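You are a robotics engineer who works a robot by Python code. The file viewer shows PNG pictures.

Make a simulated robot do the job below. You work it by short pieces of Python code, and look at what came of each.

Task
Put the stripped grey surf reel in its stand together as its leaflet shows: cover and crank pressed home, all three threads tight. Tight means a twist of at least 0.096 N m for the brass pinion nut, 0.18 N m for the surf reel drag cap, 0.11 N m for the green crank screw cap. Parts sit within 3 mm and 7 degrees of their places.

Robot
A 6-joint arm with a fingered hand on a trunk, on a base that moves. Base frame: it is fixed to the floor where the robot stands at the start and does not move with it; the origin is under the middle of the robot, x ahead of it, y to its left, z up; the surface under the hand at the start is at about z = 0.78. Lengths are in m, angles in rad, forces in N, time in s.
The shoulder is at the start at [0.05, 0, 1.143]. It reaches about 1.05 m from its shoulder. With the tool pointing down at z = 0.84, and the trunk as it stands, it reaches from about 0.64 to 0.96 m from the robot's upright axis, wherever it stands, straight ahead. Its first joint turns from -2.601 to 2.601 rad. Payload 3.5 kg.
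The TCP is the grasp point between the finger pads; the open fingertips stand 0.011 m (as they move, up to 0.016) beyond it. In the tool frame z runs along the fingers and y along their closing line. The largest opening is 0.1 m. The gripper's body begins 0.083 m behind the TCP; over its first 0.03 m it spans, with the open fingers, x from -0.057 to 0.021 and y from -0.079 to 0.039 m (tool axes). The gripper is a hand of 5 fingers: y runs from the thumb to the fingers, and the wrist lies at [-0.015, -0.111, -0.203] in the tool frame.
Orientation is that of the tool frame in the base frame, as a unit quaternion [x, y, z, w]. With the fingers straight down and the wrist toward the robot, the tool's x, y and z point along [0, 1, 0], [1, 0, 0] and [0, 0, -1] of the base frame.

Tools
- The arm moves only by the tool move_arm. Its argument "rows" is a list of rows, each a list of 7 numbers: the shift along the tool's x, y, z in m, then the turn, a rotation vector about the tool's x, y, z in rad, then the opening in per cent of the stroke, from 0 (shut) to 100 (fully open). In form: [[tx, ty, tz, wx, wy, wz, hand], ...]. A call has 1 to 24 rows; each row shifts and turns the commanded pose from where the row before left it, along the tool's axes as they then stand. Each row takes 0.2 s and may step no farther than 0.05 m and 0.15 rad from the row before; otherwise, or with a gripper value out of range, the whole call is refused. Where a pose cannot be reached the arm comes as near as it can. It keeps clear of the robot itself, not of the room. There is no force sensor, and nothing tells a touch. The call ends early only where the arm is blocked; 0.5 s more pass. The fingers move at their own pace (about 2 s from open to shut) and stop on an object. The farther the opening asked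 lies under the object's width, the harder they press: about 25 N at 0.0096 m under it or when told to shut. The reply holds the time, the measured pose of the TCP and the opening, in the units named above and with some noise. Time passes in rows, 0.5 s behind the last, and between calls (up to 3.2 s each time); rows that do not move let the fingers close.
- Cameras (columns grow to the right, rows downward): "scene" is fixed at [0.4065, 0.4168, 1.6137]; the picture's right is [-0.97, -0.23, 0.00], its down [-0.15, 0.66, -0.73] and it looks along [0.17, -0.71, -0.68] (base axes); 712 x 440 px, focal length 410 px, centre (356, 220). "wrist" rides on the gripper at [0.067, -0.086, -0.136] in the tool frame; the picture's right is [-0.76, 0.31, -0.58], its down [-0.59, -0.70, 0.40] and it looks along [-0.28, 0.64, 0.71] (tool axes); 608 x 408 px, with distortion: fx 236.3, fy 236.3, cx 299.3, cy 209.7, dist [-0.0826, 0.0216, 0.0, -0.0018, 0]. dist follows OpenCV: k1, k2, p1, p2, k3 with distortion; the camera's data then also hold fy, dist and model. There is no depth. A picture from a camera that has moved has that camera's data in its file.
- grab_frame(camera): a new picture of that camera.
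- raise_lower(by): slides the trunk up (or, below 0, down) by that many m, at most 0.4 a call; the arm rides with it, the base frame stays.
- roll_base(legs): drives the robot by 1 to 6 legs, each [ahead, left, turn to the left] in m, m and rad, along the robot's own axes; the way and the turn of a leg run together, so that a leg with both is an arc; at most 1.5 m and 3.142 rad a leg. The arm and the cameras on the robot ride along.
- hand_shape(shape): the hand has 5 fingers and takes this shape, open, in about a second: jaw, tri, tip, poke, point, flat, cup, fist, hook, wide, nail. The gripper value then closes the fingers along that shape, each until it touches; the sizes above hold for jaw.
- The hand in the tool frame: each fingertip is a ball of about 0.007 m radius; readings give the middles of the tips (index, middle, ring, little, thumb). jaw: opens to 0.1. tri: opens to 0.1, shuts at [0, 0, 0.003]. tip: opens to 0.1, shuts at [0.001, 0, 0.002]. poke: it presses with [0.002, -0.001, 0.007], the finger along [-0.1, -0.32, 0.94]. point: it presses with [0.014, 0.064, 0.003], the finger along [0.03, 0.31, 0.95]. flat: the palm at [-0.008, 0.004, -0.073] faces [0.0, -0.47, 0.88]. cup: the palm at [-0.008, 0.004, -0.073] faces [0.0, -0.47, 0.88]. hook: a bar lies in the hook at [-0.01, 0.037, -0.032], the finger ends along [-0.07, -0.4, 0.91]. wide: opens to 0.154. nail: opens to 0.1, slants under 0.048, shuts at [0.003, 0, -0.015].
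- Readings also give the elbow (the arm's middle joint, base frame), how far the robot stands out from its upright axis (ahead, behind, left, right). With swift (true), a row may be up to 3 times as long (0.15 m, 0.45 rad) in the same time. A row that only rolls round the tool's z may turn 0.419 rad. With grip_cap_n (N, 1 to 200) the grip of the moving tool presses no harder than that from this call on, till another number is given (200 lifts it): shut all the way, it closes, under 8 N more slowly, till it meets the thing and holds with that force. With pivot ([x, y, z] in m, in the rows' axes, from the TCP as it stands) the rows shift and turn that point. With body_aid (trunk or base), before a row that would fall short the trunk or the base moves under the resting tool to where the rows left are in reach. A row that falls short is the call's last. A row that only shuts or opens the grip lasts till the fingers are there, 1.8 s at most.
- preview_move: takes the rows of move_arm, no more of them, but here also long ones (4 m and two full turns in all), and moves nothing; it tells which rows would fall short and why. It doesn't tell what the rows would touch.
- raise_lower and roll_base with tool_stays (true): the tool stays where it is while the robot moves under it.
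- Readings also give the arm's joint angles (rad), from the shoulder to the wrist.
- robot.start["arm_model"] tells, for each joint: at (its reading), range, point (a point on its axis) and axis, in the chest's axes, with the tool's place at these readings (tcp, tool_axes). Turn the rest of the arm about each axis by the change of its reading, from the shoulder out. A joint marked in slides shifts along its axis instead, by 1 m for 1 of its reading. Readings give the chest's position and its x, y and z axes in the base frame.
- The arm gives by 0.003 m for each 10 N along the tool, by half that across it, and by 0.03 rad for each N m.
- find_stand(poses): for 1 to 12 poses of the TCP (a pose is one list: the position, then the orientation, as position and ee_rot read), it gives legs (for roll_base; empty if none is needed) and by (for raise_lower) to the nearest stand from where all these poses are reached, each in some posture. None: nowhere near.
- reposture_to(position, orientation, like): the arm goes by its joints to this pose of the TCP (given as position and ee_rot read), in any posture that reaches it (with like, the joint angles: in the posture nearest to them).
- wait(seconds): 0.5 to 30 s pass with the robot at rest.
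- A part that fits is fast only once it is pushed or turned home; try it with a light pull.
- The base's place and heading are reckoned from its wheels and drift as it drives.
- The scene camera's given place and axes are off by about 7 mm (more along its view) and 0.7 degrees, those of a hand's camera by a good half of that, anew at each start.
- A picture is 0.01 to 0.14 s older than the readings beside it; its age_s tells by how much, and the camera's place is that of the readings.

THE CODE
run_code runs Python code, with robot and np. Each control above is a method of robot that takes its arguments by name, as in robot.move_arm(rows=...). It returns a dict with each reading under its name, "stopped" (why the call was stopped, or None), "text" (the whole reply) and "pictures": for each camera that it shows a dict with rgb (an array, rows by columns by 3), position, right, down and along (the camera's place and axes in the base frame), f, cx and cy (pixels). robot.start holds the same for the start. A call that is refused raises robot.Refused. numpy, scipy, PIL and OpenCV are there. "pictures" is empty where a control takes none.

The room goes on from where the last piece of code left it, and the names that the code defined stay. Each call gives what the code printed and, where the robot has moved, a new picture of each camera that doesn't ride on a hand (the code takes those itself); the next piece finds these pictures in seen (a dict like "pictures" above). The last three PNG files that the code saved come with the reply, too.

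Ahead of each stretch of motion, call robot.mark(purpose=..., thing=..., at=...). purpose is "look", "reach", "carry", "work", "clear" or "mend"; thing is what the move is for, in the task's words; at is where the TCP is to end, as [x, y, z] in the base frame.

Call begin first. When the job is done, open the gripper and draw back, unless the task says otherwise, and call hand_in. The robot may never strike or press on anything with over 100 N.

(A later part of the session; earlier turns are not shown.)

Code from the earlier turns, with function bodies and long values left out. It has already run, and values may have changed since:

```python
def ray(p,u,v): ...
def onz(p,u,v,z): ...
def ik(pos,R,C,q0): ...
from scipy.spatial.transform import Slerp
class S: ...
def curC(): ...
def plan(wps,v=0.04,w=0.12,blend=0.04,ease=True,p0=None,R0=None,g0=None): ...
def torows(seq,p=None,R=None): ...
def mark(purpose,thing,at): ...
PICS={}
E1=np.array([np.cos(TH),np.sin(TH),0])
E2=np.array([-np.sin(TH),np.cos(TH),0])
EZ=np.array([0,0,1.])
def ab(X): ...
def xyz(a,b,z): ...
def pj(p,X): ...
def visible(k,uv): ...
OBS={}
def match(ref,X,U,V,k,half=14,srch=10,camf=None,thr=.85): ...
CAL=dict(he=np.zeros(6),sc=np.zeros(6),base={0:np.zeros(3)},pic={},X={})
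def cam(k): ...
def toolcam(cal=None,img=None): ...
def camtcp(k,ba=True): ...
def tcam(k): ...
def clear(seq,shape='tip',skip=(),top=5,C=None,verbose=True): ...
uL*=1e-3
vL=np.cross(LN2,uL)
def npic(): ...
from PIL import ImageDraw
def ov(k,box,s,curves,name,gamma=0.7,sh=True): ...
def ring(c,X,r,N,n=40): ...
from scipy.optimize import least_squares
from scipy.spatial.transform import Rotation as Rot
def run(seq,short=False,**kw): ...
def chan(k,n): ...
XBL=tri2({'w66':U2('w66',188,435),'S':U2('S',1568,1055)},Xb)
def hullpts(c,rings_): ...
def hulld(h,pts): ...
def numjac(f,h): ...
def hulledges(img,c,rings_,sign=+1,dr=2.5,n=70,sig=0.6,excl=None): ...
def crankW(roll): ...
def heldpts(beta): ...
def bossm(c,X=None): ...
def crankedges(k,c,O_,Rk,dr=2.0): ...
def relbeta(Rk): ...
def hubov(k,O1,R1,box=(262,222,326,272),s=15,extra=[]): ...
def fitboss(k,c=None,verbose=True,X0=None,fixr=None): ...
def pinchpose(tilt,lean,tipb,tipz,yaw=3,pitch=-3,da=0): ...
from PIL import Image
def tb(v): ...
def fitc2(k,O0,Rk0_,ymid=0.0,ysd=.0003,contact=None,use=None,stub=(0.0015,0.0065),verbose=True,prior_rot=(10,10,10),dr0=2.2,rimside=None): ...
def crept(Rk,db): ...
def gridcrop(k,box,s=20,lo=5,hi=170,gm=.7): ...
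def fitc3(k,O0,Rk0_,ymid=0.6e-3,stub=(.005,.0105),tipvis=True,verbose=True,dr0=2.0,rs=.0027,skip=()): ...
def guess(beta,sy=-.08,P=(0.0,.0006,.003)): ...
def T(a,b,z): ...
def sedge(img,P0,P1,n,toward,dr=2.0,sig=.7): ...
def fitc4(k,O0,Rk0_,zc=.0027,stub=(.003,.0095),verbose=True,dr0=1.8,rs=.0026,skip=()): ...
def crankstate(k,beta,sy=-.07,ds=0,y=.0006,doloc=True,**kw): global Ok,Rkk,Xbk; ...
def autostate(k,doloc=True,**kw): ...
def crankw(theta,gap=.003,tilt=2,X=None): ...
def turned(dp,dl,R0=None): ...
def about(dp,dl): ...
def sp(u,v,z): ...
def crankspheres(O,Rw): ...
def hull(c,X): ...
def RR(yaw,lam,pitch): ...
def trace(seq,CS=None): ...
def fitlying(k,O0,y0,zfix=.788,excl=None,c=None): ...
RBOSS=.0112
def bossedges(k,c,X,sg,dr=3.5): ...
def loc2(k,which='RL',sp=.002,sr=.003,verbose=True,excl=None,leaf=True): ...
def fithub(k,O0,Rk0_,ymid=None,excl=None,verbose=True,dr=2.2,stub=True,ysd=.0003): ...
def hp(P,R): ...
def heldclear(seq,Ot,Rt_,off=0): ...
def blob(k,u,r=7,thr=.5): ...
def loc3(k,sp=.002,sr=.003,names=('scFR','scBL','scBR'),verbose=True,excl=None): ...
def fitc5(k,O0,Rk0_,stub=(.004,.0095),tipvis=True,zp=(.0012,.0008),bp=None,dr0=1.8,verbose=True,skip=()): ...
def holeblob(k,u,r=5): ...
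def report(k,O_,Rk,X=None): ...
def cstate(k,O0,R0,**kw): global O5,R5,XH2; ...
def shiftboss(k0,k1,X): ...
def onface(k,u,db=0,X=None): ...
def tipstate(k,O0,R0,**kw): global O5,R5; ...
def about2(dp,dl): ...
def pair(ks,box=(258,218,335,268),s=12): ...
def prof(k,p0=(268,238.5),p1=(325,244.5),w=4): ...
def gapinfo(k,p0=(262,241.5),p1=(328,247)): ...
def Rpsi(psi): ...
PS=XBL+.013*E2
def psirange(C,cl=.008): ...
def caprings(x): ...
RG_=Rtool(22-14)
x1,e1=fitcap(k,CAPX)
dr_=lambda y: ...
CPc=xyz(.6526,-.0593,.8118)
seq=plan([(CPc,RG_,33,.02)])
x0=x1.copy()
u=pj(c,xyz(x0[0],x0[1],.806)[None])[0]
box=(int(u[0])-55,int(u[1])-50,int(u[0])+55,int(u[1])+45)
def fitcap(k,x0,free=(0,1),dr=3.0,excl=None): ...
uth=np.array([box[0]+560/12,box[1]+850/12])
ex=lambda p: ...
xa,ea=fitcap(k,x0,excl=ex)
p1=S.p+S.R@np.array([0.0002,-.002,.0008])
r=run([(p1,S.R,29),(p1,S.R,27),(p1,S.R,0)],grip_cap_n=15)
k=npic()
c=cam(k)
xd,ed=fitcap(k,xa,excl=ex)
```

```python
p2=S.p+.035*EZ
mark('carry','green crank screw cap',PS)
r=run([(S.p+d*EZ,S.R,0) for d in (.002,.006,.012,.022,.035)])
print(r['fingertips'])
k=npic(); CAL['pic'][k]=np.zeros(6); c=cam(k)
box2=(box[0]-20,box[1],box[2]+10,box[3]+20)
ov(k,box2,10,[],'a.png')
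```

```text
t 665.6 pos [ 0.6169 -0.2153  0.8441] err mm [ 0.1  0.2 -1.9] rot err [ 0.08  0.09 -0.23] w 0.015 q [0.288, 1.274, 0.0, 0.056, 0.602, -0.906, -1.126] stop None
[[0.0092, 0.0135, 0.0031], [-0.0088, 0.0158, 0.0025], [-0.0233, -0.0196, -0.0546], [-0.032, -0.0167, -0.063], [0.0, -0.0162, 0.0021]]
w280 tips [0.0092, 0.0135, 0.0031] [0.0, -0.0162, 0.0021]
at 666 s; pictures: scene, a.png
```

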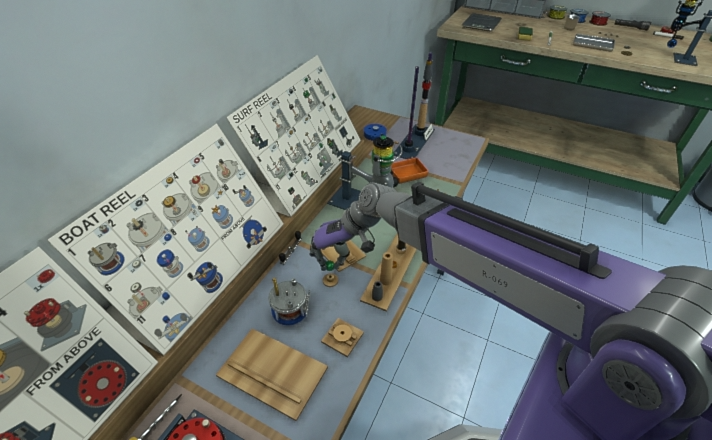

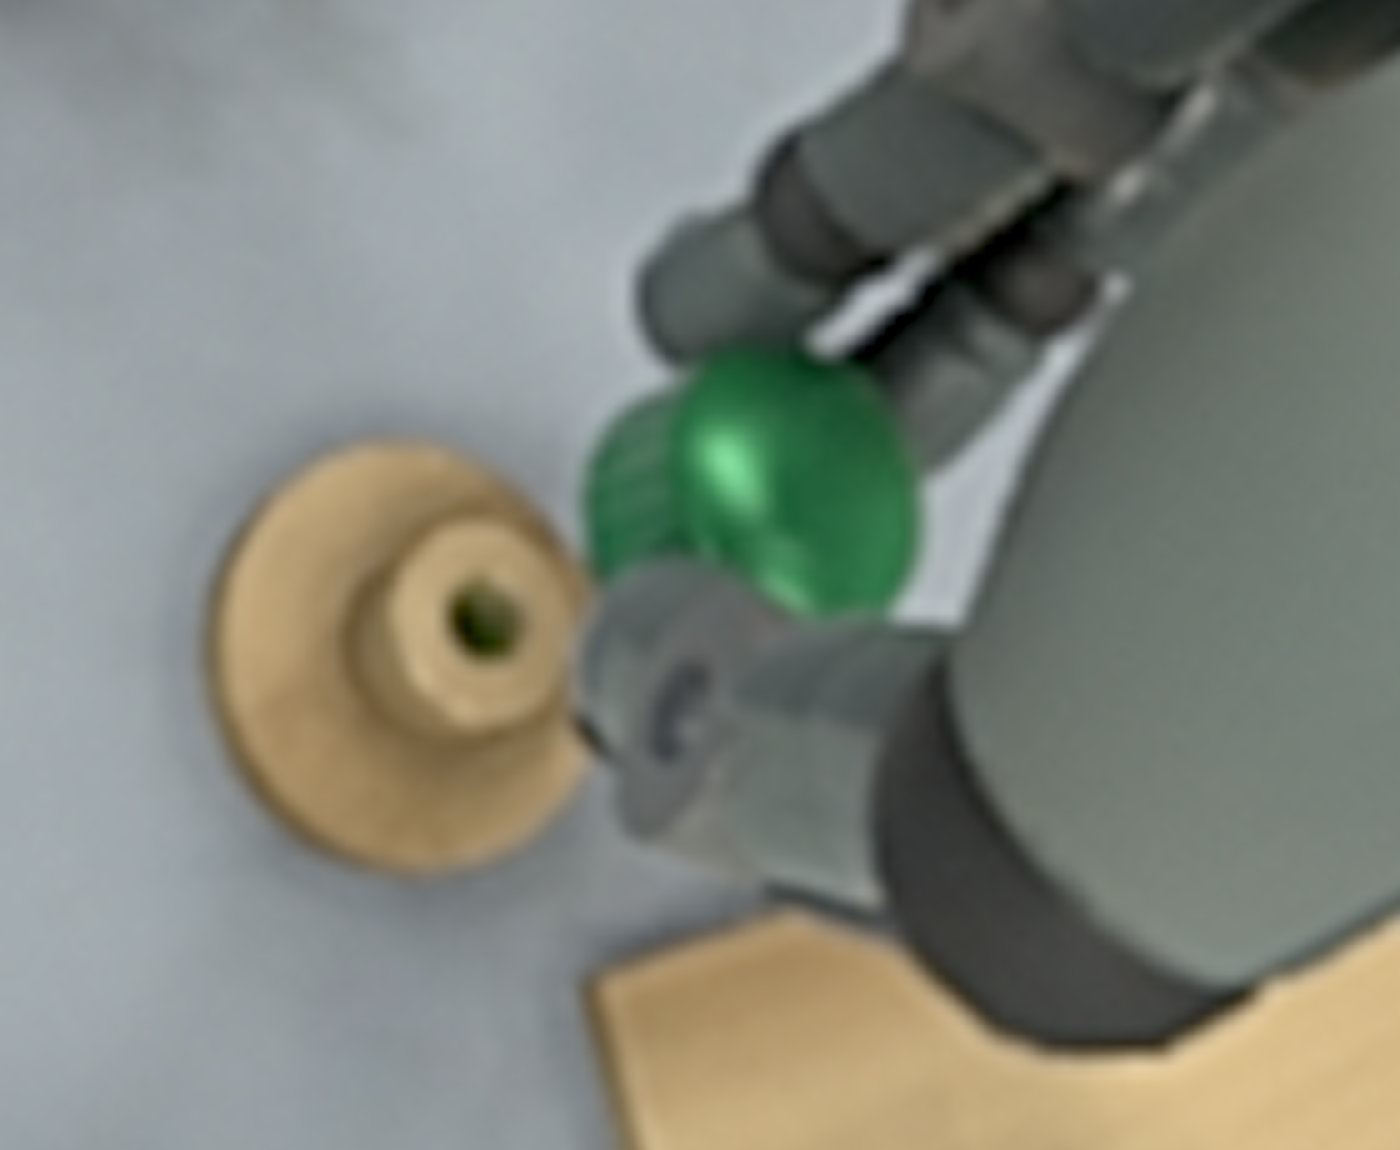

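```python
def capT(x,r=.0109,h=.0133,d=.002):
    # x: bottom-face centre in tool (3), tilt about tool x,y
    N=Rot.from_rotvec([x[3],x[4],0]).apply([0,0,1.]); P=np.array(x[:3])
    return [(P,r,N),(P-h*N,r,N),(P-(h+d*.72)*N,r*.55,N),(P-(h+d)*N,r*.1,N)]
def tc_(k): return tcam(k) if False else toolcam()
TC=toolcam()
def tipsex(k,p):
    T_=PICS[k]['tips']; return np.linalg.norm(p-pj(TC,T_[4][None])[0])<14
def fithand(k,x0,sig=(.003,.003,.003,.05,.05),r=.0109,h=.0133,dr=2.5,exc=None,verbose=True):
    x=np.array(x0,float); g=chan(k,'gr'); x0=x.copy()
    for it in range(3):
        e=hulledges(g,TC,capT(x,r,h),sign=-1,dr=dr if it==0 else 1.6,n=80,excl=exc or (lambda p:tipsex(k,p)))
        f=lambda y:np.r_[hulld(hullpts(TC,capT(y,r,h)),e)/.6,(y-x0)/np.array(sig)]
        s=least_squares(f,x,jac=numjac(f,np.array([5e-5]*3+[3e-3]*2)),loss='soft_l1',x_scale=[.001]*3+[.03]*2); x=s.x
    if verbose: print(k,'bottom',(x[:3]*1e3).round(1),'tilt',np.degrees(x[3:]).round(1),'rms',(s.fun[:-5].std()*.6).round(2),'mean',(s.fun[:-5].mean()*.6).round(2),len(e))
    return x,e
xh0=np.array([-.0003,-.001,.0115,0,0])
for kk in ('w279','w280'):
    xh,eh=fithand(kk,xh0,sig=(.003,.003,.003,1e-4,1e-4))
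    xh2,eh2=fithand(kk,xh0)
bx=(250,205,320,275)
print(pj(TC,xh0[None,:3]))
u=pj(TC,np.array([[0,0,.004]]))[0]; bx=(int(u[0])-32,int(u[1])-32,int(u[0])+32,int(u[1])+32)
A=ov('w279',bx,14,[hullpts(TC,capT(xh))[:,0,:]],None); B_=ov('w280',bx,14,[hullpts(TC,capT(xh))[:,0,:],eh],None)
I=Image.new('RGB',(A.width*2,A.height)); I.paste(A,(0,0)); I.paste(B_,(A.width,0)); I.save('a.png')
# holder hole
uh=holeblob(k,(box2[0]+48.5,box2[1]+62),r=6); print(uh)
for z in (.796,.798,.7996,.802): print(z,ab(onz(c,uh,z)))
```

```text
w279 bottom [-0.9 -0.7 10.6] tilt [0. 0.] rms 0.43 mean 0.02 41
w279 bottom [-0.9 -0.8 10.7] tilt [1.7 0.4] rms 0.39 mean -0.0 43
w280 bottom [-1.1 -0.7 10.9] tilt [ 0. -0.] rms 0.48 mean -0.03 36
w280 bottom [-1.4 -1.2 10.7] tilt [ 0.7 -1.8] rms 0.47 mean -0.01 38
[[290.4397 255.478 ]]
[269.8751 265.0863]
Traceback (most recent call last):
  File "code430", line 28, in <module>
    for z in (.796,.798,.7996,.802): print(z,ab(onz(c,uh,z)))
                                                ~~~^^^^^^^^
TypeError: onz() missing 1 required positional argument: 'z'
at 666 s; pictures: a.png
```

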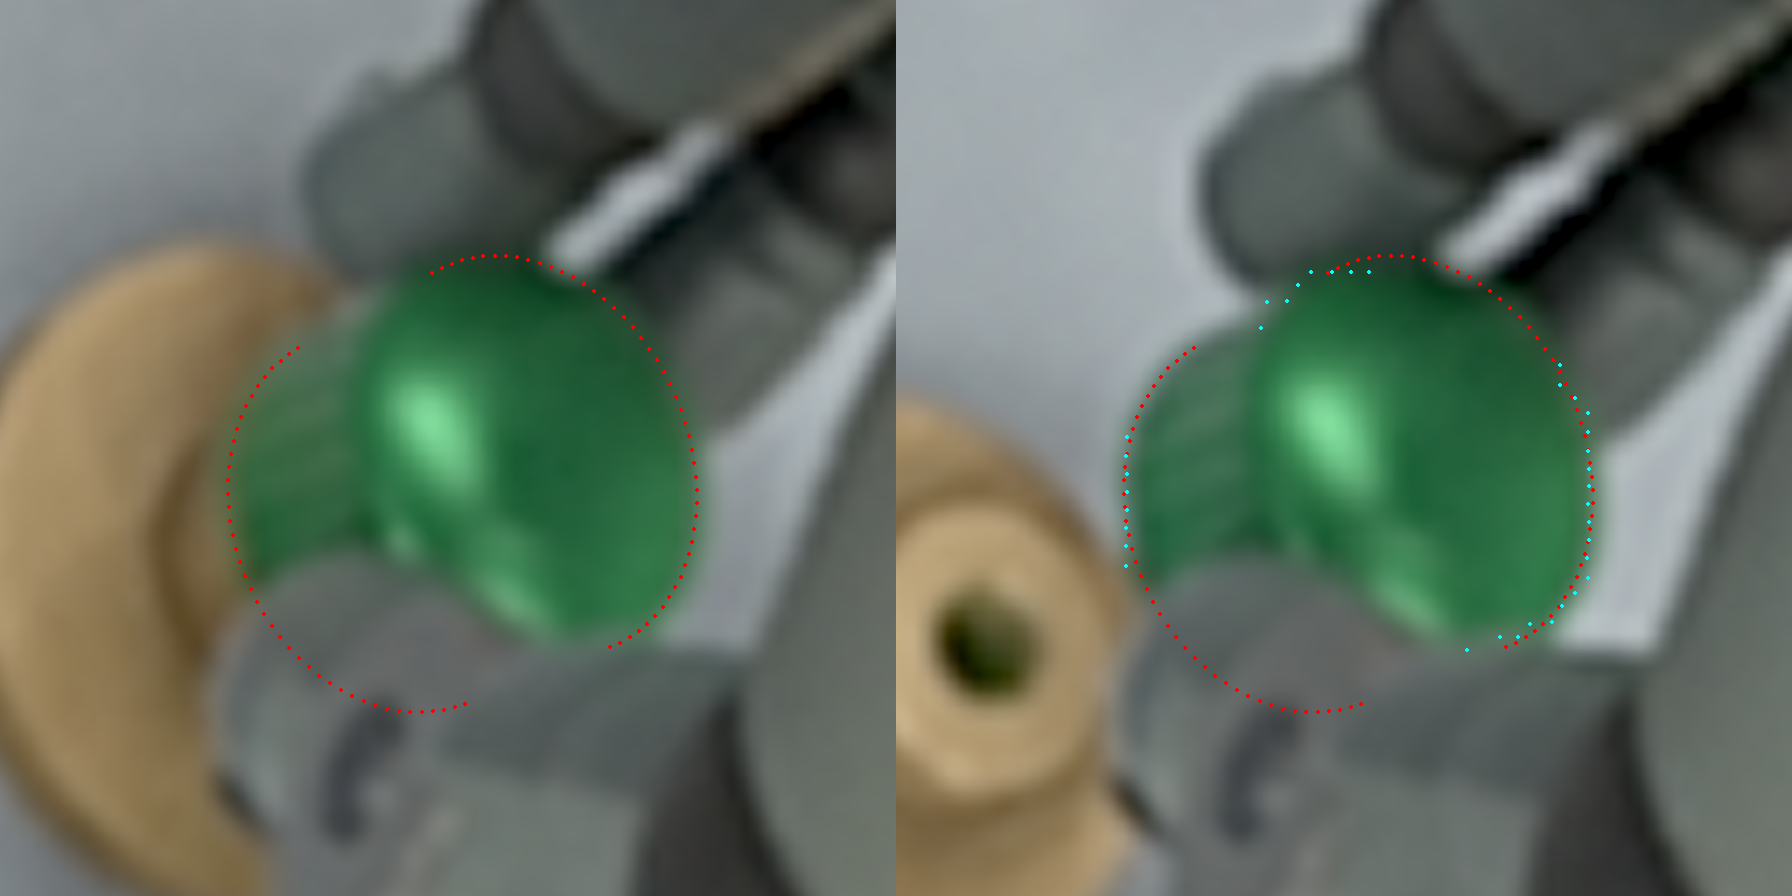

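```python
OC=np.array([-.0013,-.00015,.0117]); HOFF=np.zeros(3)
def pcap(psi,gap,off=None):
    R=Rpsi(psi); return XBL+gap*E2-R@OC+(HOFF if off is None else off),R
for z in (.796,.798,.7996,.802):
    X=onz(c,uh[0],uh[1],z); print(z,ab(X),(PICS['w279']['Rt'].T@(X-PICS['w279']['tcp'])*1e3).round(1))
pA,RA_=pcap(-10,.055)
mid=xyz(.650,-.15,.905)
sl=Slerp([0,1],Rot.from_matrix([S.R,RA_])); print(np.degrees((Rot.from_matrix(RA_@S.R.T)).magnitude()))
seq=plan([(mid,sl(.55).as_matrix(),0,.03),(pA,RA_,0,.03)],w=.11)
print(len(seq)); clear([(p,R,20) for p,R,g in seq],'tri',top=7)
print(robot.preview_move(rows=torows(seq))['text'][:200])
q=np.array(S.last['joint angles'])
for p,R,g in seq[::2]:
    q,e=ik(p,R,curC(),q); print(q.round(2),round(e*1e3,1))
```

```text
0.796 [ 0.6506 -0.0622  0.796 ] [-2.4 -1.  15.1]
0.798 [ 0.6494 -0.0619  0.798 ] [-1.6 -2.  13.1]
0.7996 [ 0.6484 -0.0616  0.7996] [-1.  -2.8 11.5]
0.802 [ 0.647  -0.0612  0.802 ] [-0.1 -4.   9.1]
103.59400233359372
18
  clear: armL 55(thumb@17), boss 56(middle@17), boat 56(index@0), table 59(index@0), cork 65(camera@17), body 66(middle@17), disc 70(thumb@17)
every row is in reach
fingertips at the last pose, as now bent (base frame): [[0.551, -0.405, 0.869], [0.568, -0.409, 0.87], [0.59, -0.355, 0.906], [0.601, -0.349, 0.906], [0.555, -0.405, 0.899]]
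[ 0.28  1.29  0.    0.06  0.54 -0.93 -1.12] 0.0
[ 0.25  1.35  0.    0.07  0.33 -0.99 -1.1 ] 0.0
[ 0.21  1.39  0.    0.08  0.13 -1.05 -1.1 ] 0.0
[ 0.17  1.41  0.    0.09 -0.05 -1.1  -1.12] 0.0
[ 0.14  1.41  0.    0.1  -0.23 -1.14 -1.16] 0.0
[ 0.12  1.39  0.    0.11 -0.41 -1.14 -1.21] 0.0
[ 0.11  1.35  0.    0.11 -0.59 -1.12 -1.25] 0.0
[ 0.12  1.3   0.    0.12 -0.78 -1.08 -1.29] 0.0
[ 0.13  1.24  0.    0.13 -0.98 -1.04 -1.31] 0.0
at 666 s; pictures: scene
```

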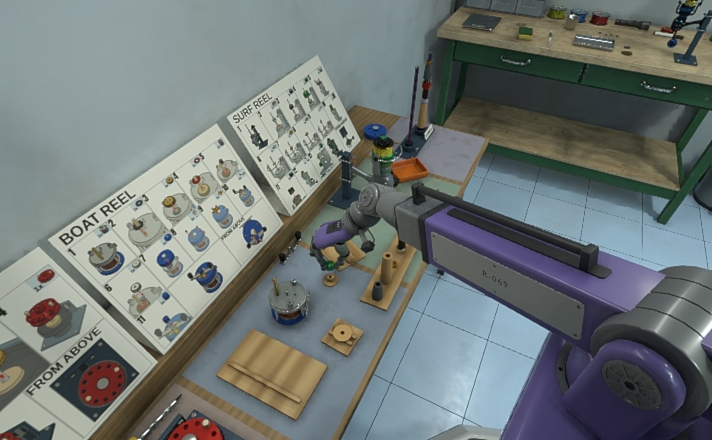

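```python
mark('carry','green crank screw cap',pcap(80,0.003)[0])
r=run(seq)
print(r['fingertips'])
k=npic(); CAL['pic'][k]=np.zeros(6); c=cam(k)
Image.fromarray(np.clip(PICS[k]['rgb'],0,255).astype(np.uint8)).resize((1824,1224),Image.BICUBIC).save('b.png')
u=pj(c,XBL[None])[0]; print(u); bx=(int(u[0])-40,int(u[1])-45,int(u[0])+80,int(u[1])+45)
ov(k,bx,12,[ring(c,XBL,RBOSS,E2,40),ring(c,XBL,.00325,E2,16),hullpts(TC,capT(xh))[:,0,:]],'a.png')
```

```text
t 669.7 pos [ 0.5628 -0.4105  0.8839] err mm [-1.   2.1  0.2] rot err [0.09 0.01 0.05] w 0.0159 q [0.134, 1.222, 0.0, 0.129, -1.025, -1.025, -1.306] stop None
[[0.0078, 0.0137, 0.0025], [-0.0091, 0.016, 0.0049], [-0.0233, -0.0196, -0.0546], [-0.032, -0.0167, -0.063], [-0.0005, -0.0156, 0.0024]]
w281 tips [0.0078, 0.0137, 0.0025] [-0.0005, -0.0156, 0.0024]
[259.4497 272.7086]
at 670 s; pictures: scene, b.png, a.png
```

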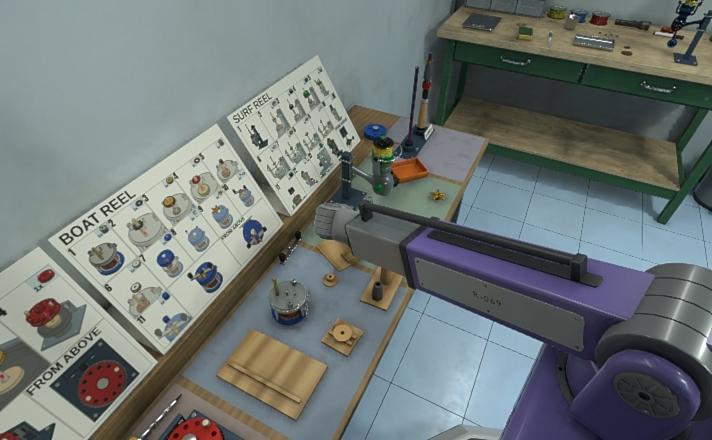

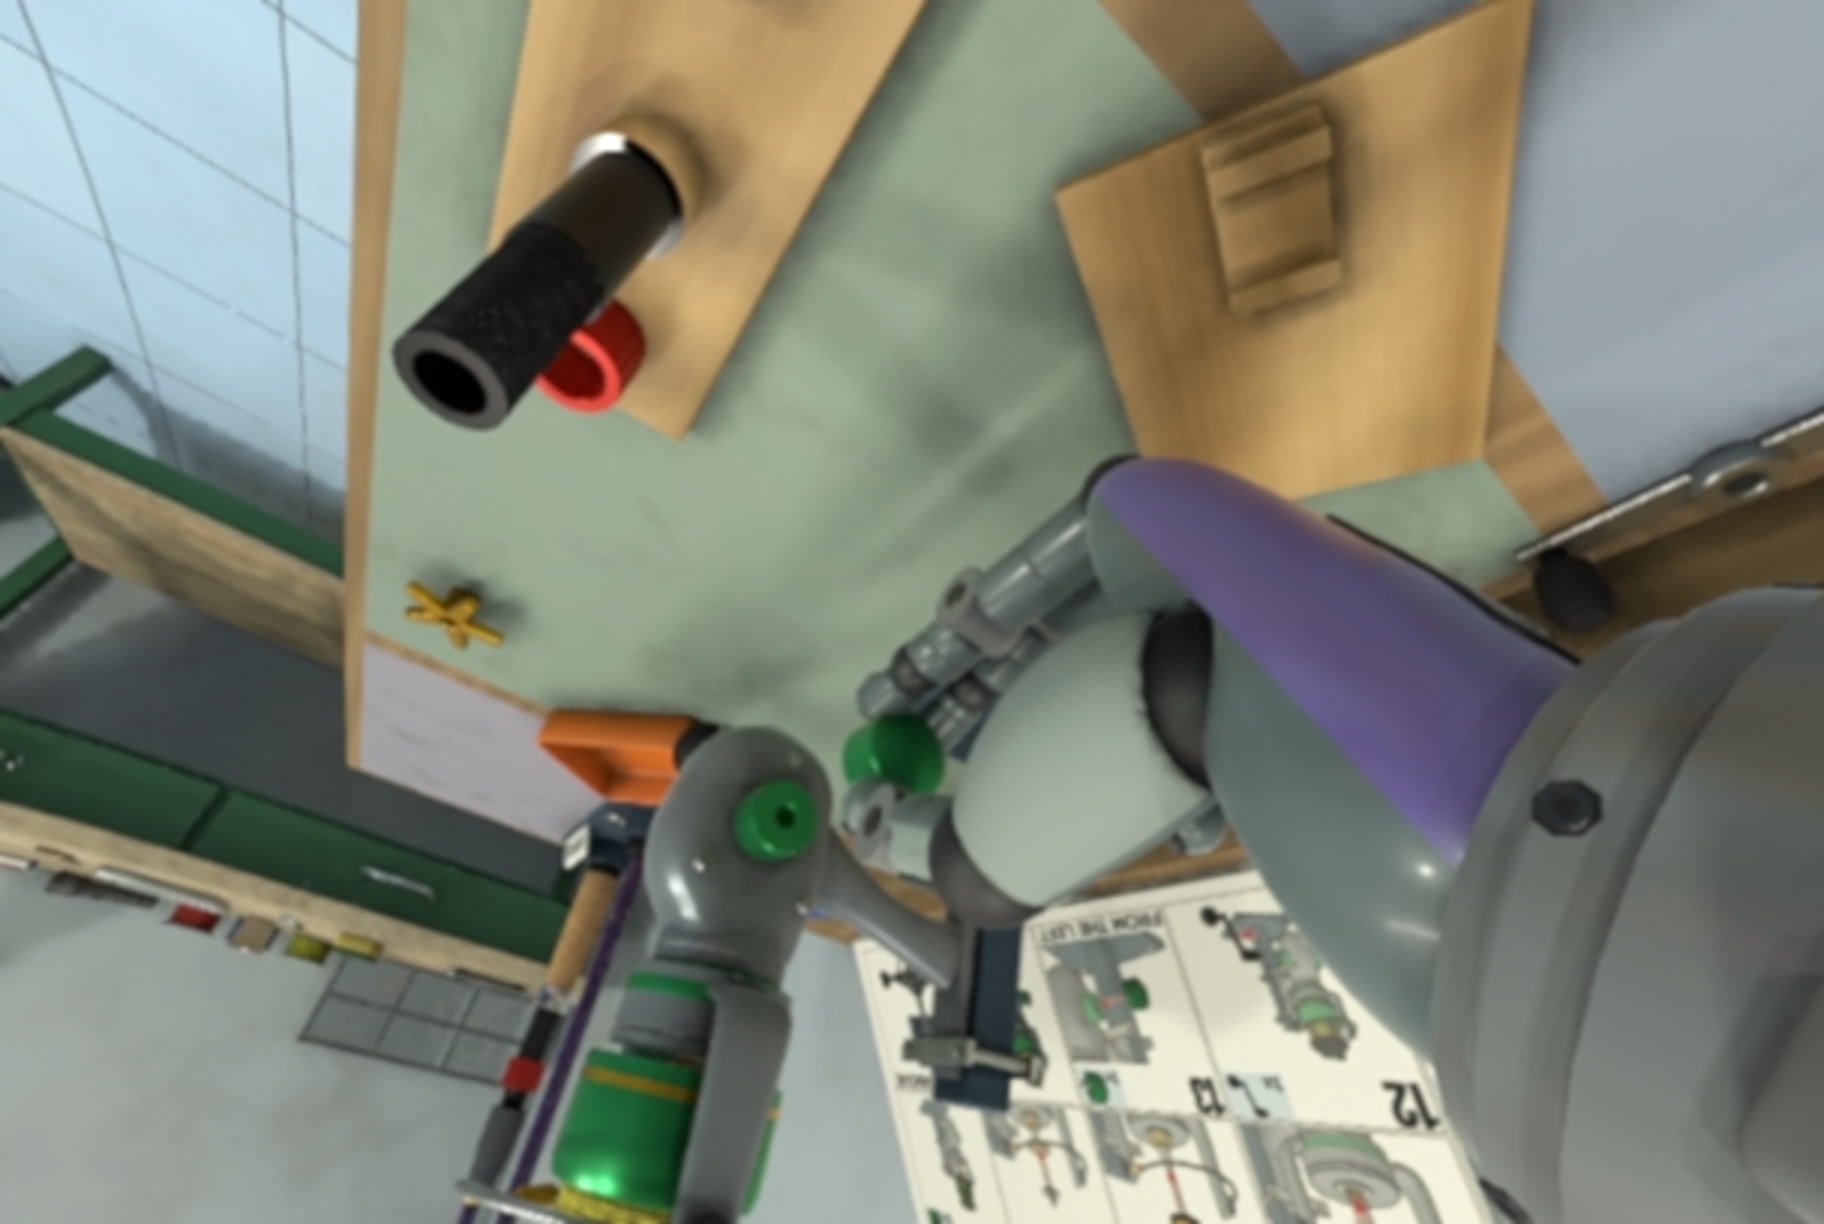

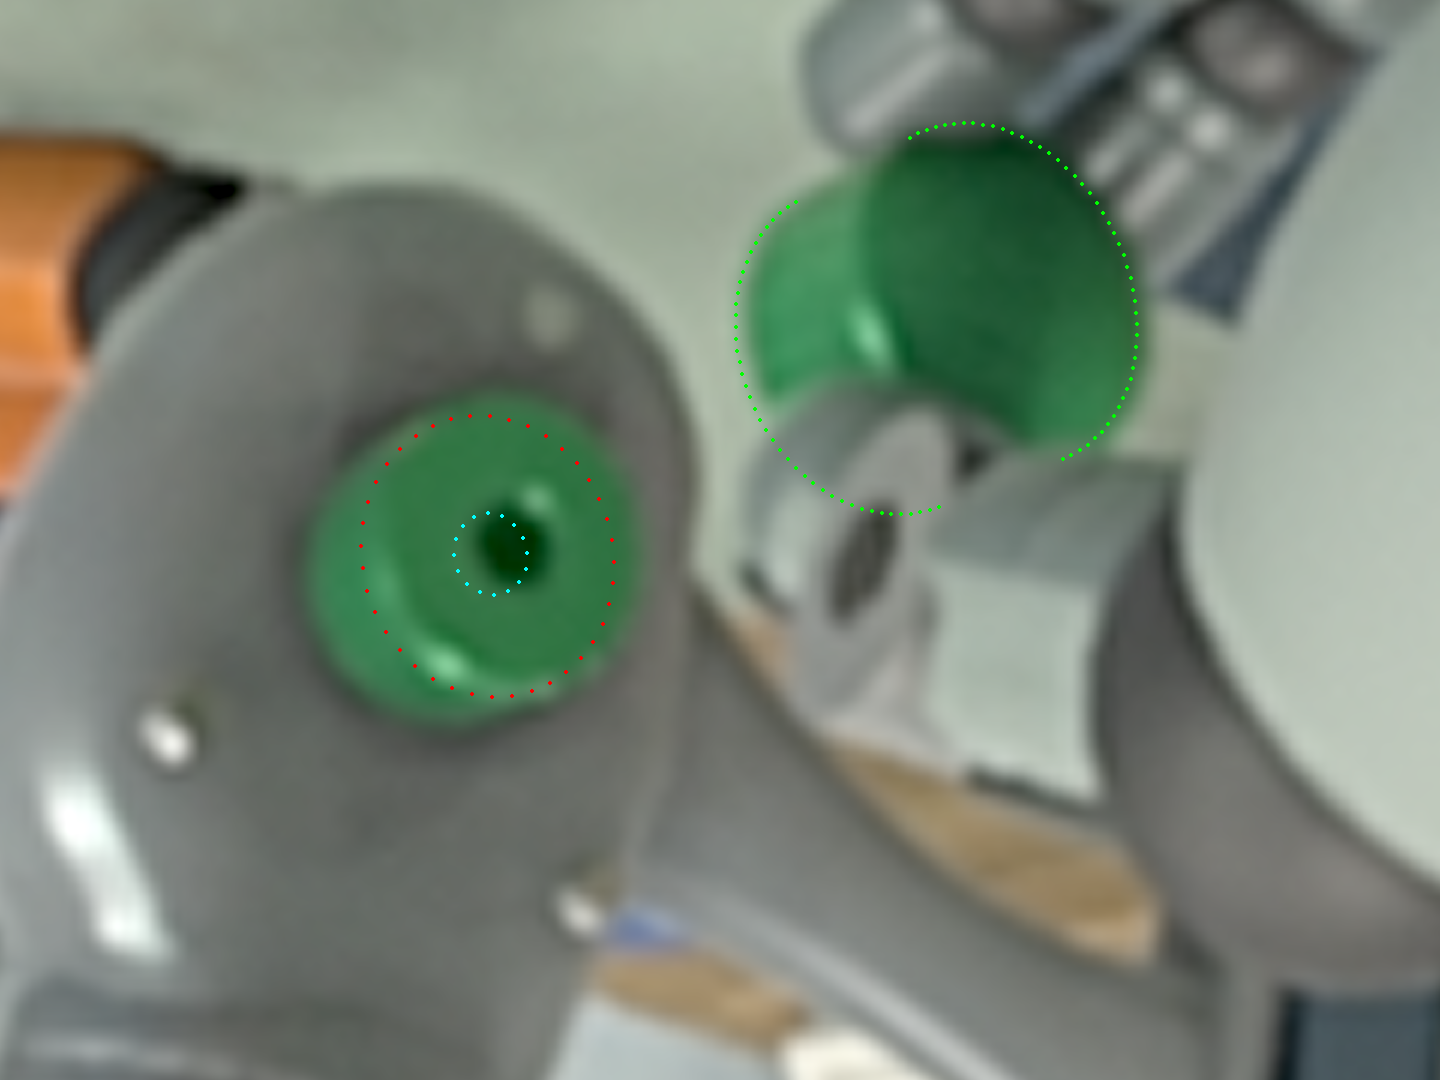

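```python
def reltool(k,verbose=True):
    p_,R_=camtcp(k); d=R_.T@(XBL-p_)
    if verbose: print(k,'hole in tool',(d*1e3).round(1),'axis tilt',np.degrees(R_.T@(-E2))[:2].round(2))
    return d
try:
    Bq=loc2(k,which='L'); reltool(k)
except Exception as ex_: print('err',ex_)
c=cam(k); u=pj(c,XBL[None])[0]; uh=holeblob(k,u,r=5); print(u,uh)
ov(k,bx,12,[ring(c,XBL,RBOSS,E2,40),ring(c,XBL,.00325,E2,16),hullpts(TC,capT(xh))[:,0,:],Bq[0][1]],'a.png')
ov(k,(335,300,415,375),16,[],'b.png')
```

```text
loc2 w281 0 leaf rms 0.00 boss rms 0.37 mean 0.08 [37] cmd-true [1.5 1.8 1. ] rep-true [-0.1  3.6  1.2] rot [-0.03  0.01 -0.04]
w281 hole in tool [-3.  -0.9 64.9] axis tilt [-0.09 -0.02]
[261.6817 271.5331] [261.2095 272.195 ]
at 670 s; pictures: a.png, b.png
```

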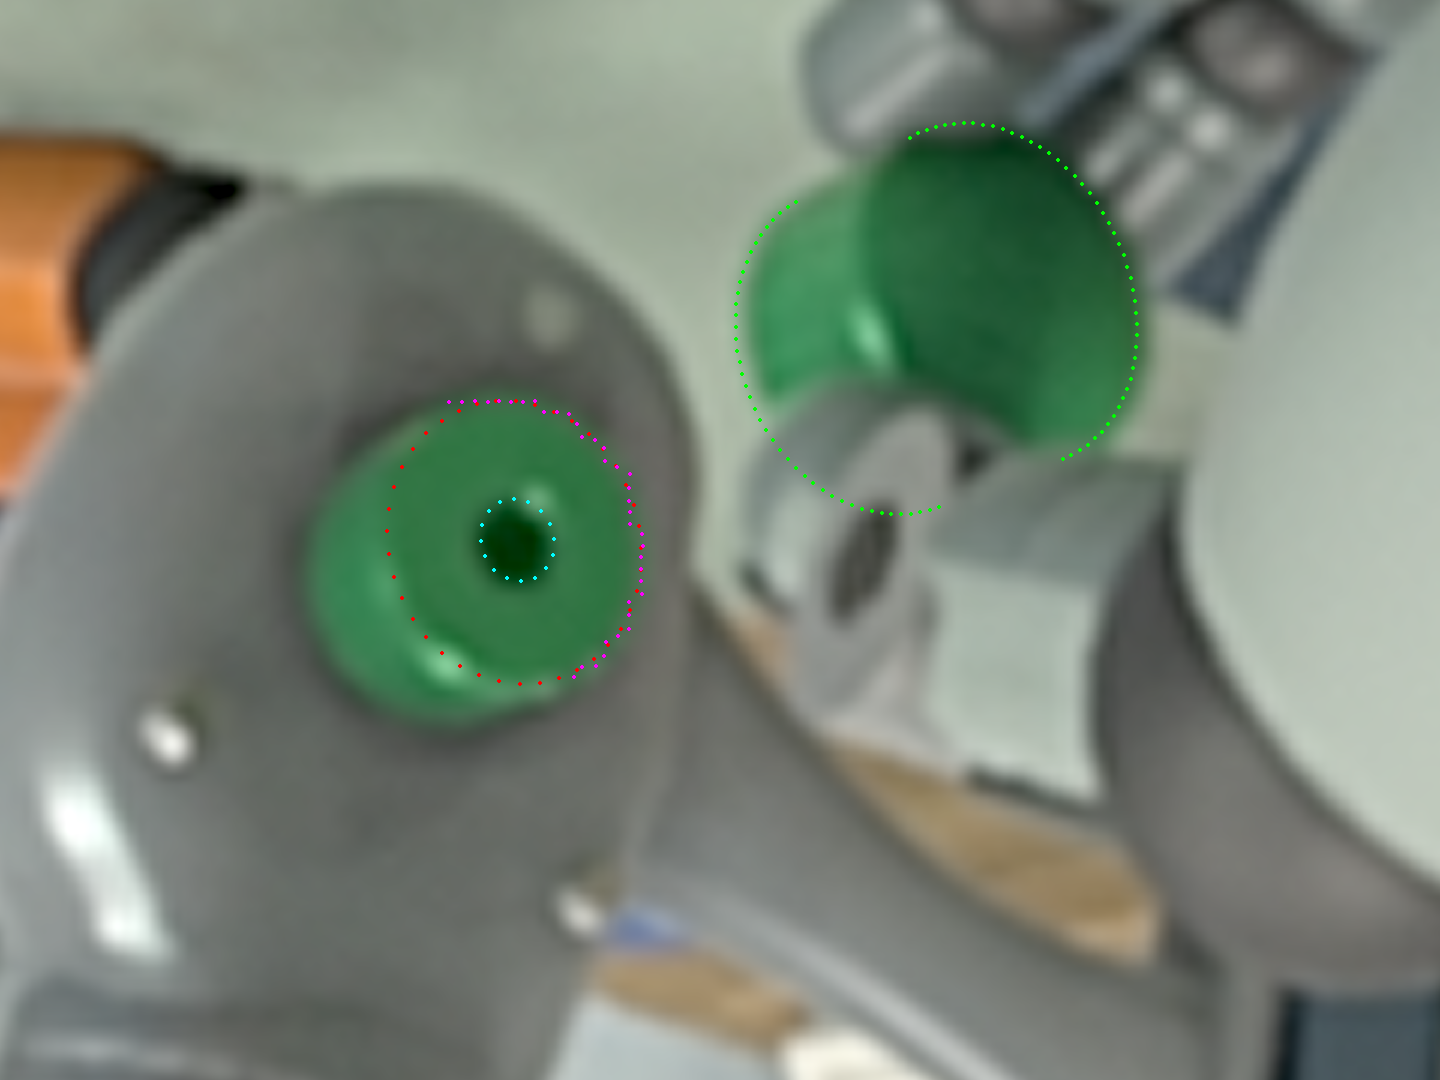

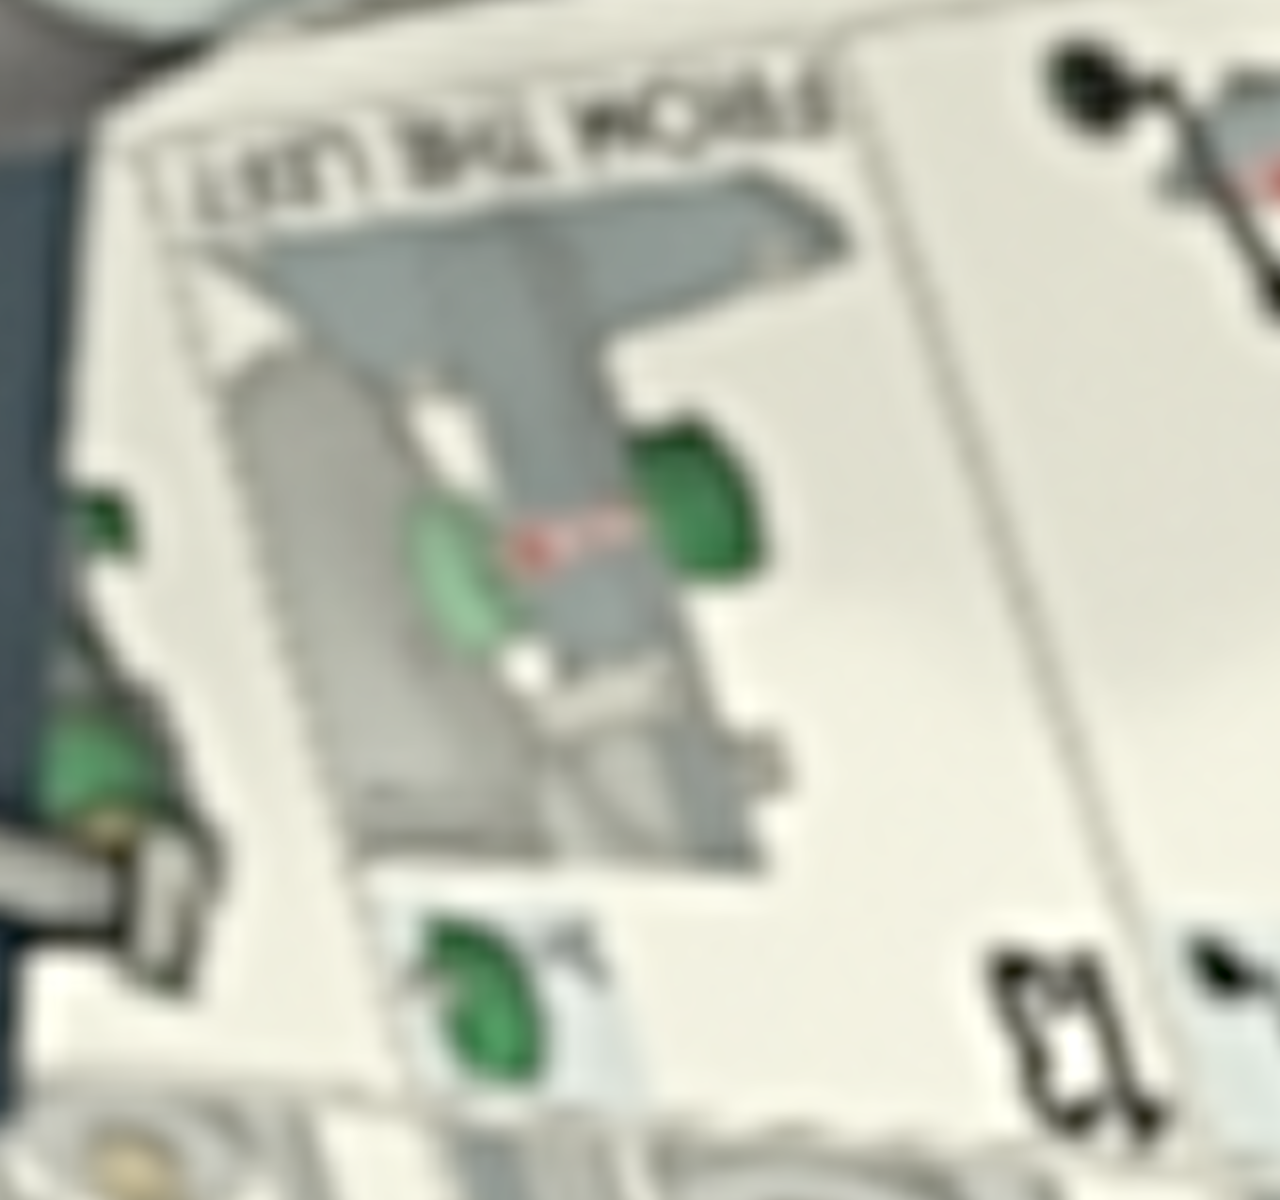

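```python
print([n for n in CAL['X'] if n[0] not in 'LM'], len(CAL['X']))
Xs=np.array([CAL['X'][n] for n in CAL['X'] if n[0] in 'LM']); uv=pj(c,Xs)
I=Image.fromarray(np.clip(PICS[k]['rgb'],0,255).astype(np.uint8)).resize((1824,1224),Image.BICUBIC); d=ImageDraw.Draw(I)
for (u_,v_) in uv: d.ellipse([u_*3-2,v_*3-2,u_*3+4,v_*3+4],fill='red')
for n in CAL['X']:
    if n[0] not in 'LM':
        u_,v_=pj(c,CAL['X'][n][None])[0]; d.ellipse([u_*3-2,v_*3-2,u_*3+4,v_*3+4],fill='cyan'); d.text((u_*3+6,v_*3),n,fill='cyan')
I.save('a.png')
```

```text
['scFR', 'scFL', 'scBL', 'scBR', 'shafttop', 'housing', 'gear', 'washerL', 'washerS', 'nut', 'bearing', 'star', 'cover', 'clutch', 'rhole', 'roller', 'hingeL', 'armR', 'armL', 'rpScrewFL'] 136
at 670 s; pictures: a.png
```

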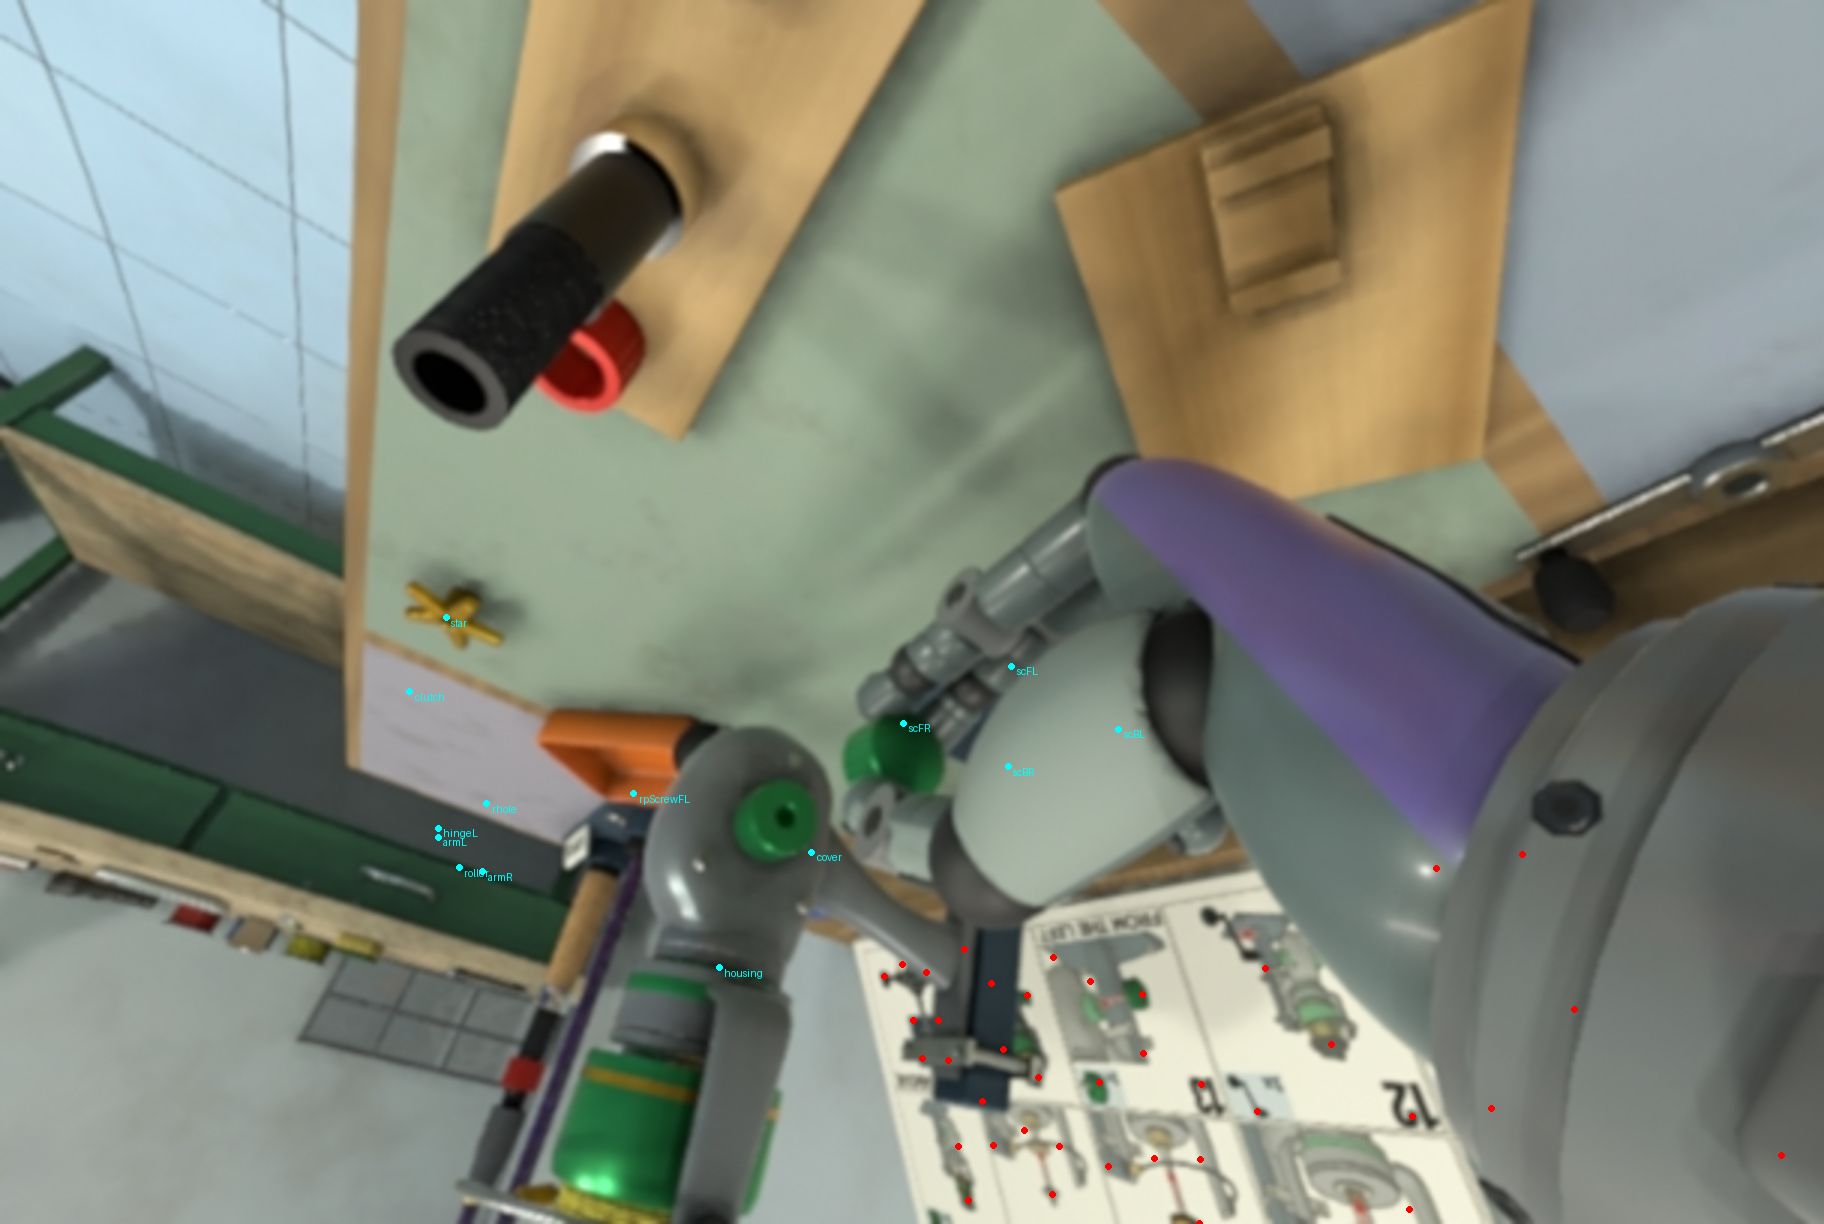

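```python
for thr,half in ((.8,13),(.8,9),(.7,9)):
    out={}
    for nm in list(OBS):
        if nm[0] in 'LM' and nm in CAL['X']:
            ref='w1' if nm[0]=='L' else 'w4'
            if ref not in OBS[nm]: continue
            cr=cam(ref);d=ray(cr,*OBS[nm][ref]);X=cr['position']+d*((CAL['X'][nm]-cr['position'])@d)
            m=match(ref,X,uL,vL,k,half=half,srch=7,thr=thr)
            if m is not None: out[nm]=np.array(m)
    print(thr,half,len(out),{n:(m.round(0),(m-pj(c,CAL['X'][n][None])[0]).round(1)) for n,m in out.items()})
```

```text
0.8 13 0 {}
0.8 9 0 {}
0.7 9 0 {}
at 670 s; pictures: none, as the robot has not moved
```

```python
print(np.linalg.norm(uL))
_vis0=visible
def leafobs(k,thr=.85,half=11,umax=480,vmin=305):
    global visible
    def vis(kk,uv):
        if kk!=k: return _vis0(kk,uv)
        uv=np.array(uv); return bool((uv[:,0]>3).all() and (uv[:,0]<umax).all() and (uv[:,1]<405).all() and (uv[:,1]>vmin).all())
    visible=vis; out={}
    try:
        for nm in list(OBS):
            if nm[0] in 'LM' and nm in CAL['X']:
                ref='w1' if nm[0]=='L' else 'w4'
                if ref not in OBS[nm]: continue
                cr=cam(ref);d=ray(cr,*OBS[nm][ref]);X=cr['position']+d*((CAL['X'][nm]-cr['position'])@d)
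                m=match(ref,X,uL,vL,k,half=half,srch=7,thr=thr)
                if m is not None: out[nm]=np.array(m)
    finally: visible=_vis0
    return out
out=leafobs(k,vmin=300); print(len(out),{n:(m.round(0),(m-pj(c,CAL['X'][n][None])[0]).round(1)) for n,m in out.items()})
```

```text
0.001
21 {'L0': (array([294., 326.]), array([-0.2,  0.7])), 'L18': (array([304., 340.]), array([-0.3,  0.3])), 'L21': (array([342., 332.]), array([-0.4,  0.7])), 'L27': (array([399., 362.]), array([-1.1,  0.6])), 'L30': (array([365., 361.]), array([-0.6,  0.6])), 'L35': (array([380., 332.]), array([-1. ,  0.6])), 'L48': (array([345., 359.]), array([-0.7,  0.4])), 'L53': (array([442., 349.]), array([-1.3,  0.9])), 'L54': (array([420., 323.]), array([-1.4,  0.9])), 'L58': (array([362., 327.]), array([-0.7,  0.4])), 'L68': (array([352., 382.]), array([-0.5,  0.6])), 'L70': (array([341., 377.]), array([-0.2,  0.7])), 'L71': (array([384., 386.]), array([-0.8,  0.5])), 'L72': (array([399., 387.]), array([-1. ,  0.6])), 'L73': (array([380., 352.]), array([-1. ,  0.9])), 'L74': (array([350., 320.]), array([-0.5,  0.7])), 'L75': (array([301., 322.]), array([0.1, 0.9])), 'L77': (array([330., 382.]), array([-0.5,  0.4])), 'L84': (array([368., 389.]), array([-0.7,  0.4])), 'L86': (array([418., 371.]), array([-1.2,  0.6])), 'L88': (array([319., 382.]), array([-0.3,  0.5]))}
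at 670 s; pictures: none, as the robot has not moved
```

```python
def loc4(k,ob,sp=.003,sr=.002,excl=None,hole=True,verbose=True):
    X=np.array([CAL['X'][nm] for nm in ob]).reshape(-1,3); uv=np.array(list(ob.values())).reshape(-1,2); x=np.array(CAL['pic'].get(k,np.zeros(6)),float)
    for it in range(4):
        CAL['pic'][k]=x; c=cam(k); rr,e=bossedges(k,c,XBL,-1,dr=4 if it<2 else 1.8)
        if excl: e=np.array([p for p in e if not excl(p)]).reshape(-1,2)
        uh=holeblob(k,pj(c,XBL[None])[0],r=5) if hole else None
        def f(x):
            CAL['pic'][k]=x; c=cam(k)
            return np.r_[((pj(c,X)-uv)/.3).ravel() if len(X) else [],hulld(hullpts(c,rr),e)/1.0 if len(e) else [],(pj(c,XBL[None])[0]-uh)/.25 if hole else [],x[:3]/sp,x[3:]/sr]
        s=least_squares(f,x,jac=numjac(f,np.array([5e-5]*3+[2e-4]*3)),loss='soft_l1',x_scale=.001); x=s.x
    f(x); p_,R_=camtcp(k); n=2*len(X); cov=np.linalg.inv(s.jac.T@s.jac)
    if verbose: print('loc4',k,len(X),'leaf rms %.2f'%(np.sqrt((s.fun[:n]**2).mean())*.3 if n else 0),'boss rms %.2f mean %.2f'%(s.fun[n:n+len(e)].std(),s.fun[n:n+len(e)].mean()),len(e),'hole res',(s.fun[-8:-6]*.25).round(2) if hole else '', 'cmd-true',(tb(PICS[k]['cp']-p_)*1e3).round(1),'rep-true',(tb(PICS[k]['tcp']-p_)*1e3).round(1),'rot',np.degrees(x[3:]).round(2),'sd',(np.sqrt(np.diag(cov))[:3]*1e3).round(1))
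    return e
e=loc4(k,out); d=reltool(k)
e=loc4(k,out,sr=.0005); d=reltool(k)
e=loc4(k,out,sr=.006); d=reltool(k)
e=loc4(k,out); 
xh,eh=fithand(k,xh0,sig=(.003,.003,.003,1e-4,1e-4)); xh2,_=fithand(k,xh0)
```

```text
loc4 w281 21 leaf rms 0.15 boss rms 0.39 mean 0.36 38 hole res [ 0.3 -0.2] cmd-true [ 2.3 -0.4  0.6] rep-true [0.7 1.4 0.8] rot [ 0.06  0.26 -0.1 ] sd [0.4 0.5 0.4]
w281 hole in tool [-3.8 -0.4 67.1] axis tilt [-0.16 -0.03]
loc4 w281 21 leaf rms 0.19 boss rms 0.47 mean 0.48 38 hole res [0.16 0.08] cmd-true [2.  0.2 1.1] rep-true [0.5 2.  1.4] rot [ 0.02  0.11 -0.01] sd [0.2 0.4 0.3]
w281 hole in tool [-3.6 -1.  66.4] axis tilt [-0.06 -0.04]
loc4 w281 21 leaf rms 0.14 boss rms 0.42 mean 0.42 38 hole res [ 0.3  -0.26] cmd-true [ 2.3 -0.6  0.4] rep-true [0.8 1.1 0.7] rot [ 0.07  0.3  -0.14] sd [0.5 0.5 0.5]
w281 hole in tool [-3.9 -0.2 67.3] axis tilt [-0.2  -0.03]
loc4 w281 21 leaf rms 0.15 boss rms 0.37 mean 0.38 38 hole res [ 0.35 -0.18] cmd-true [ 2.3 -0.4  0.6] rep-true [0.8 1.4 0.8] rot [ 0.06  0.26 -0.09] sd [0.4 0.5 0.4]
w281 bottom [-1.9  0.1 11.1] tilt [ 0. -0.] rms 0.42 mean -0.02 35
w281 bottom [-1.6 -0.3 10.9] tilt [1.2 0.7] rms 0.42 mean -0.01 34
at 670 s; pictures: none, as the robot has not moved
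```

```python
HOFF=.0016*E1+.0003*E2+.0008*EZ
OC=np.array([-.0017,.0002,.0116])
def rollseq(psi0,psi1,gap0,gap1,g=0,step=12.,offf=None):
    n=max(1,int(np.ceil(abs(psi1-psi0)/step))); out=[]
    for i in range(1,n+1):
        t=i/n; p,R=pcap(psi0+(psi1-psi0)*t,gap0+(gap1-gap0)*t); out.append((p,R,g))
    return out
pB,RB_=pcap(80,.027)
seq=plan([(pB,RB_,0,.02)],w=.14)
print(len(seq)); clear([(p,R,20) for p,R,g in seq],'tri',top=6)
pv=robot.preview_move(rows=torows(seq))['text']; print(pv[:120])
assert 'every row is in reach' in pv
r=run(seq)
print(r['fingertips'])
k=npic(); CAL['pic'][k]=np.zeros(6); c=cam(k)
Image.fromarray(np.clip(PICS[k]['rgb'],0,255).astype(np.uint8)).resize((1824,1224),Image.BICUBIC).save('b.png')
CAL['pic'][k]=np.r_[-(.0007*E1+.0015*E2+.0009*EZ),0,0,0]; c=cam(k)
u=pj(c,XBL[None])[0]; print(u); bx=(int(u[0])-40,int(u[1])-45,int(u[0])+70,int(u[1])+45)
ov(k,bx,12,[ring(c,XBL,RBOSS,E2,40),ring(c,XBL,.00325,E2,16),hullpts(TC,capT(xh))[:,0,:]],'a.png')
```

```text
13
  clear: shelf 14(wrist@12), leaf 19(wrist@12), boss 28(middle@12), body 40(thumb@12), armL 43(thumb@9), table 44(palm@9)
every row is in reach
fingertips at the last pose, as now bent (base frame): [[0.539, -0.43, 0.892], [0.539, -0.431, 0.8
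t 672.6 pos [ 0.5607 -0.4396  0.8845] err mm [ 0.9  0.6 -2.1] rot err [0.3  0.02 0.14] w 0.016 q [0.12, 1.148, 0.0, 0.284, -1.321, -1.838, -2.529] stop None
[[0.0078, 0.0137, 0.0025], [-0.0089, 0.0159, 0.0035], [-0.0233, -0.0196, -0.0546], [-0.032, -0.0167, -0.063], [0.0008, -0.0159, 0.0022]]
w282 tips [0.0078, 0.0137, 0.0025] [0.0008, -0.0159, 0.0022]
[271.9702 259.9053]
at 673 s; pictures: scene, b.png, a.png
```

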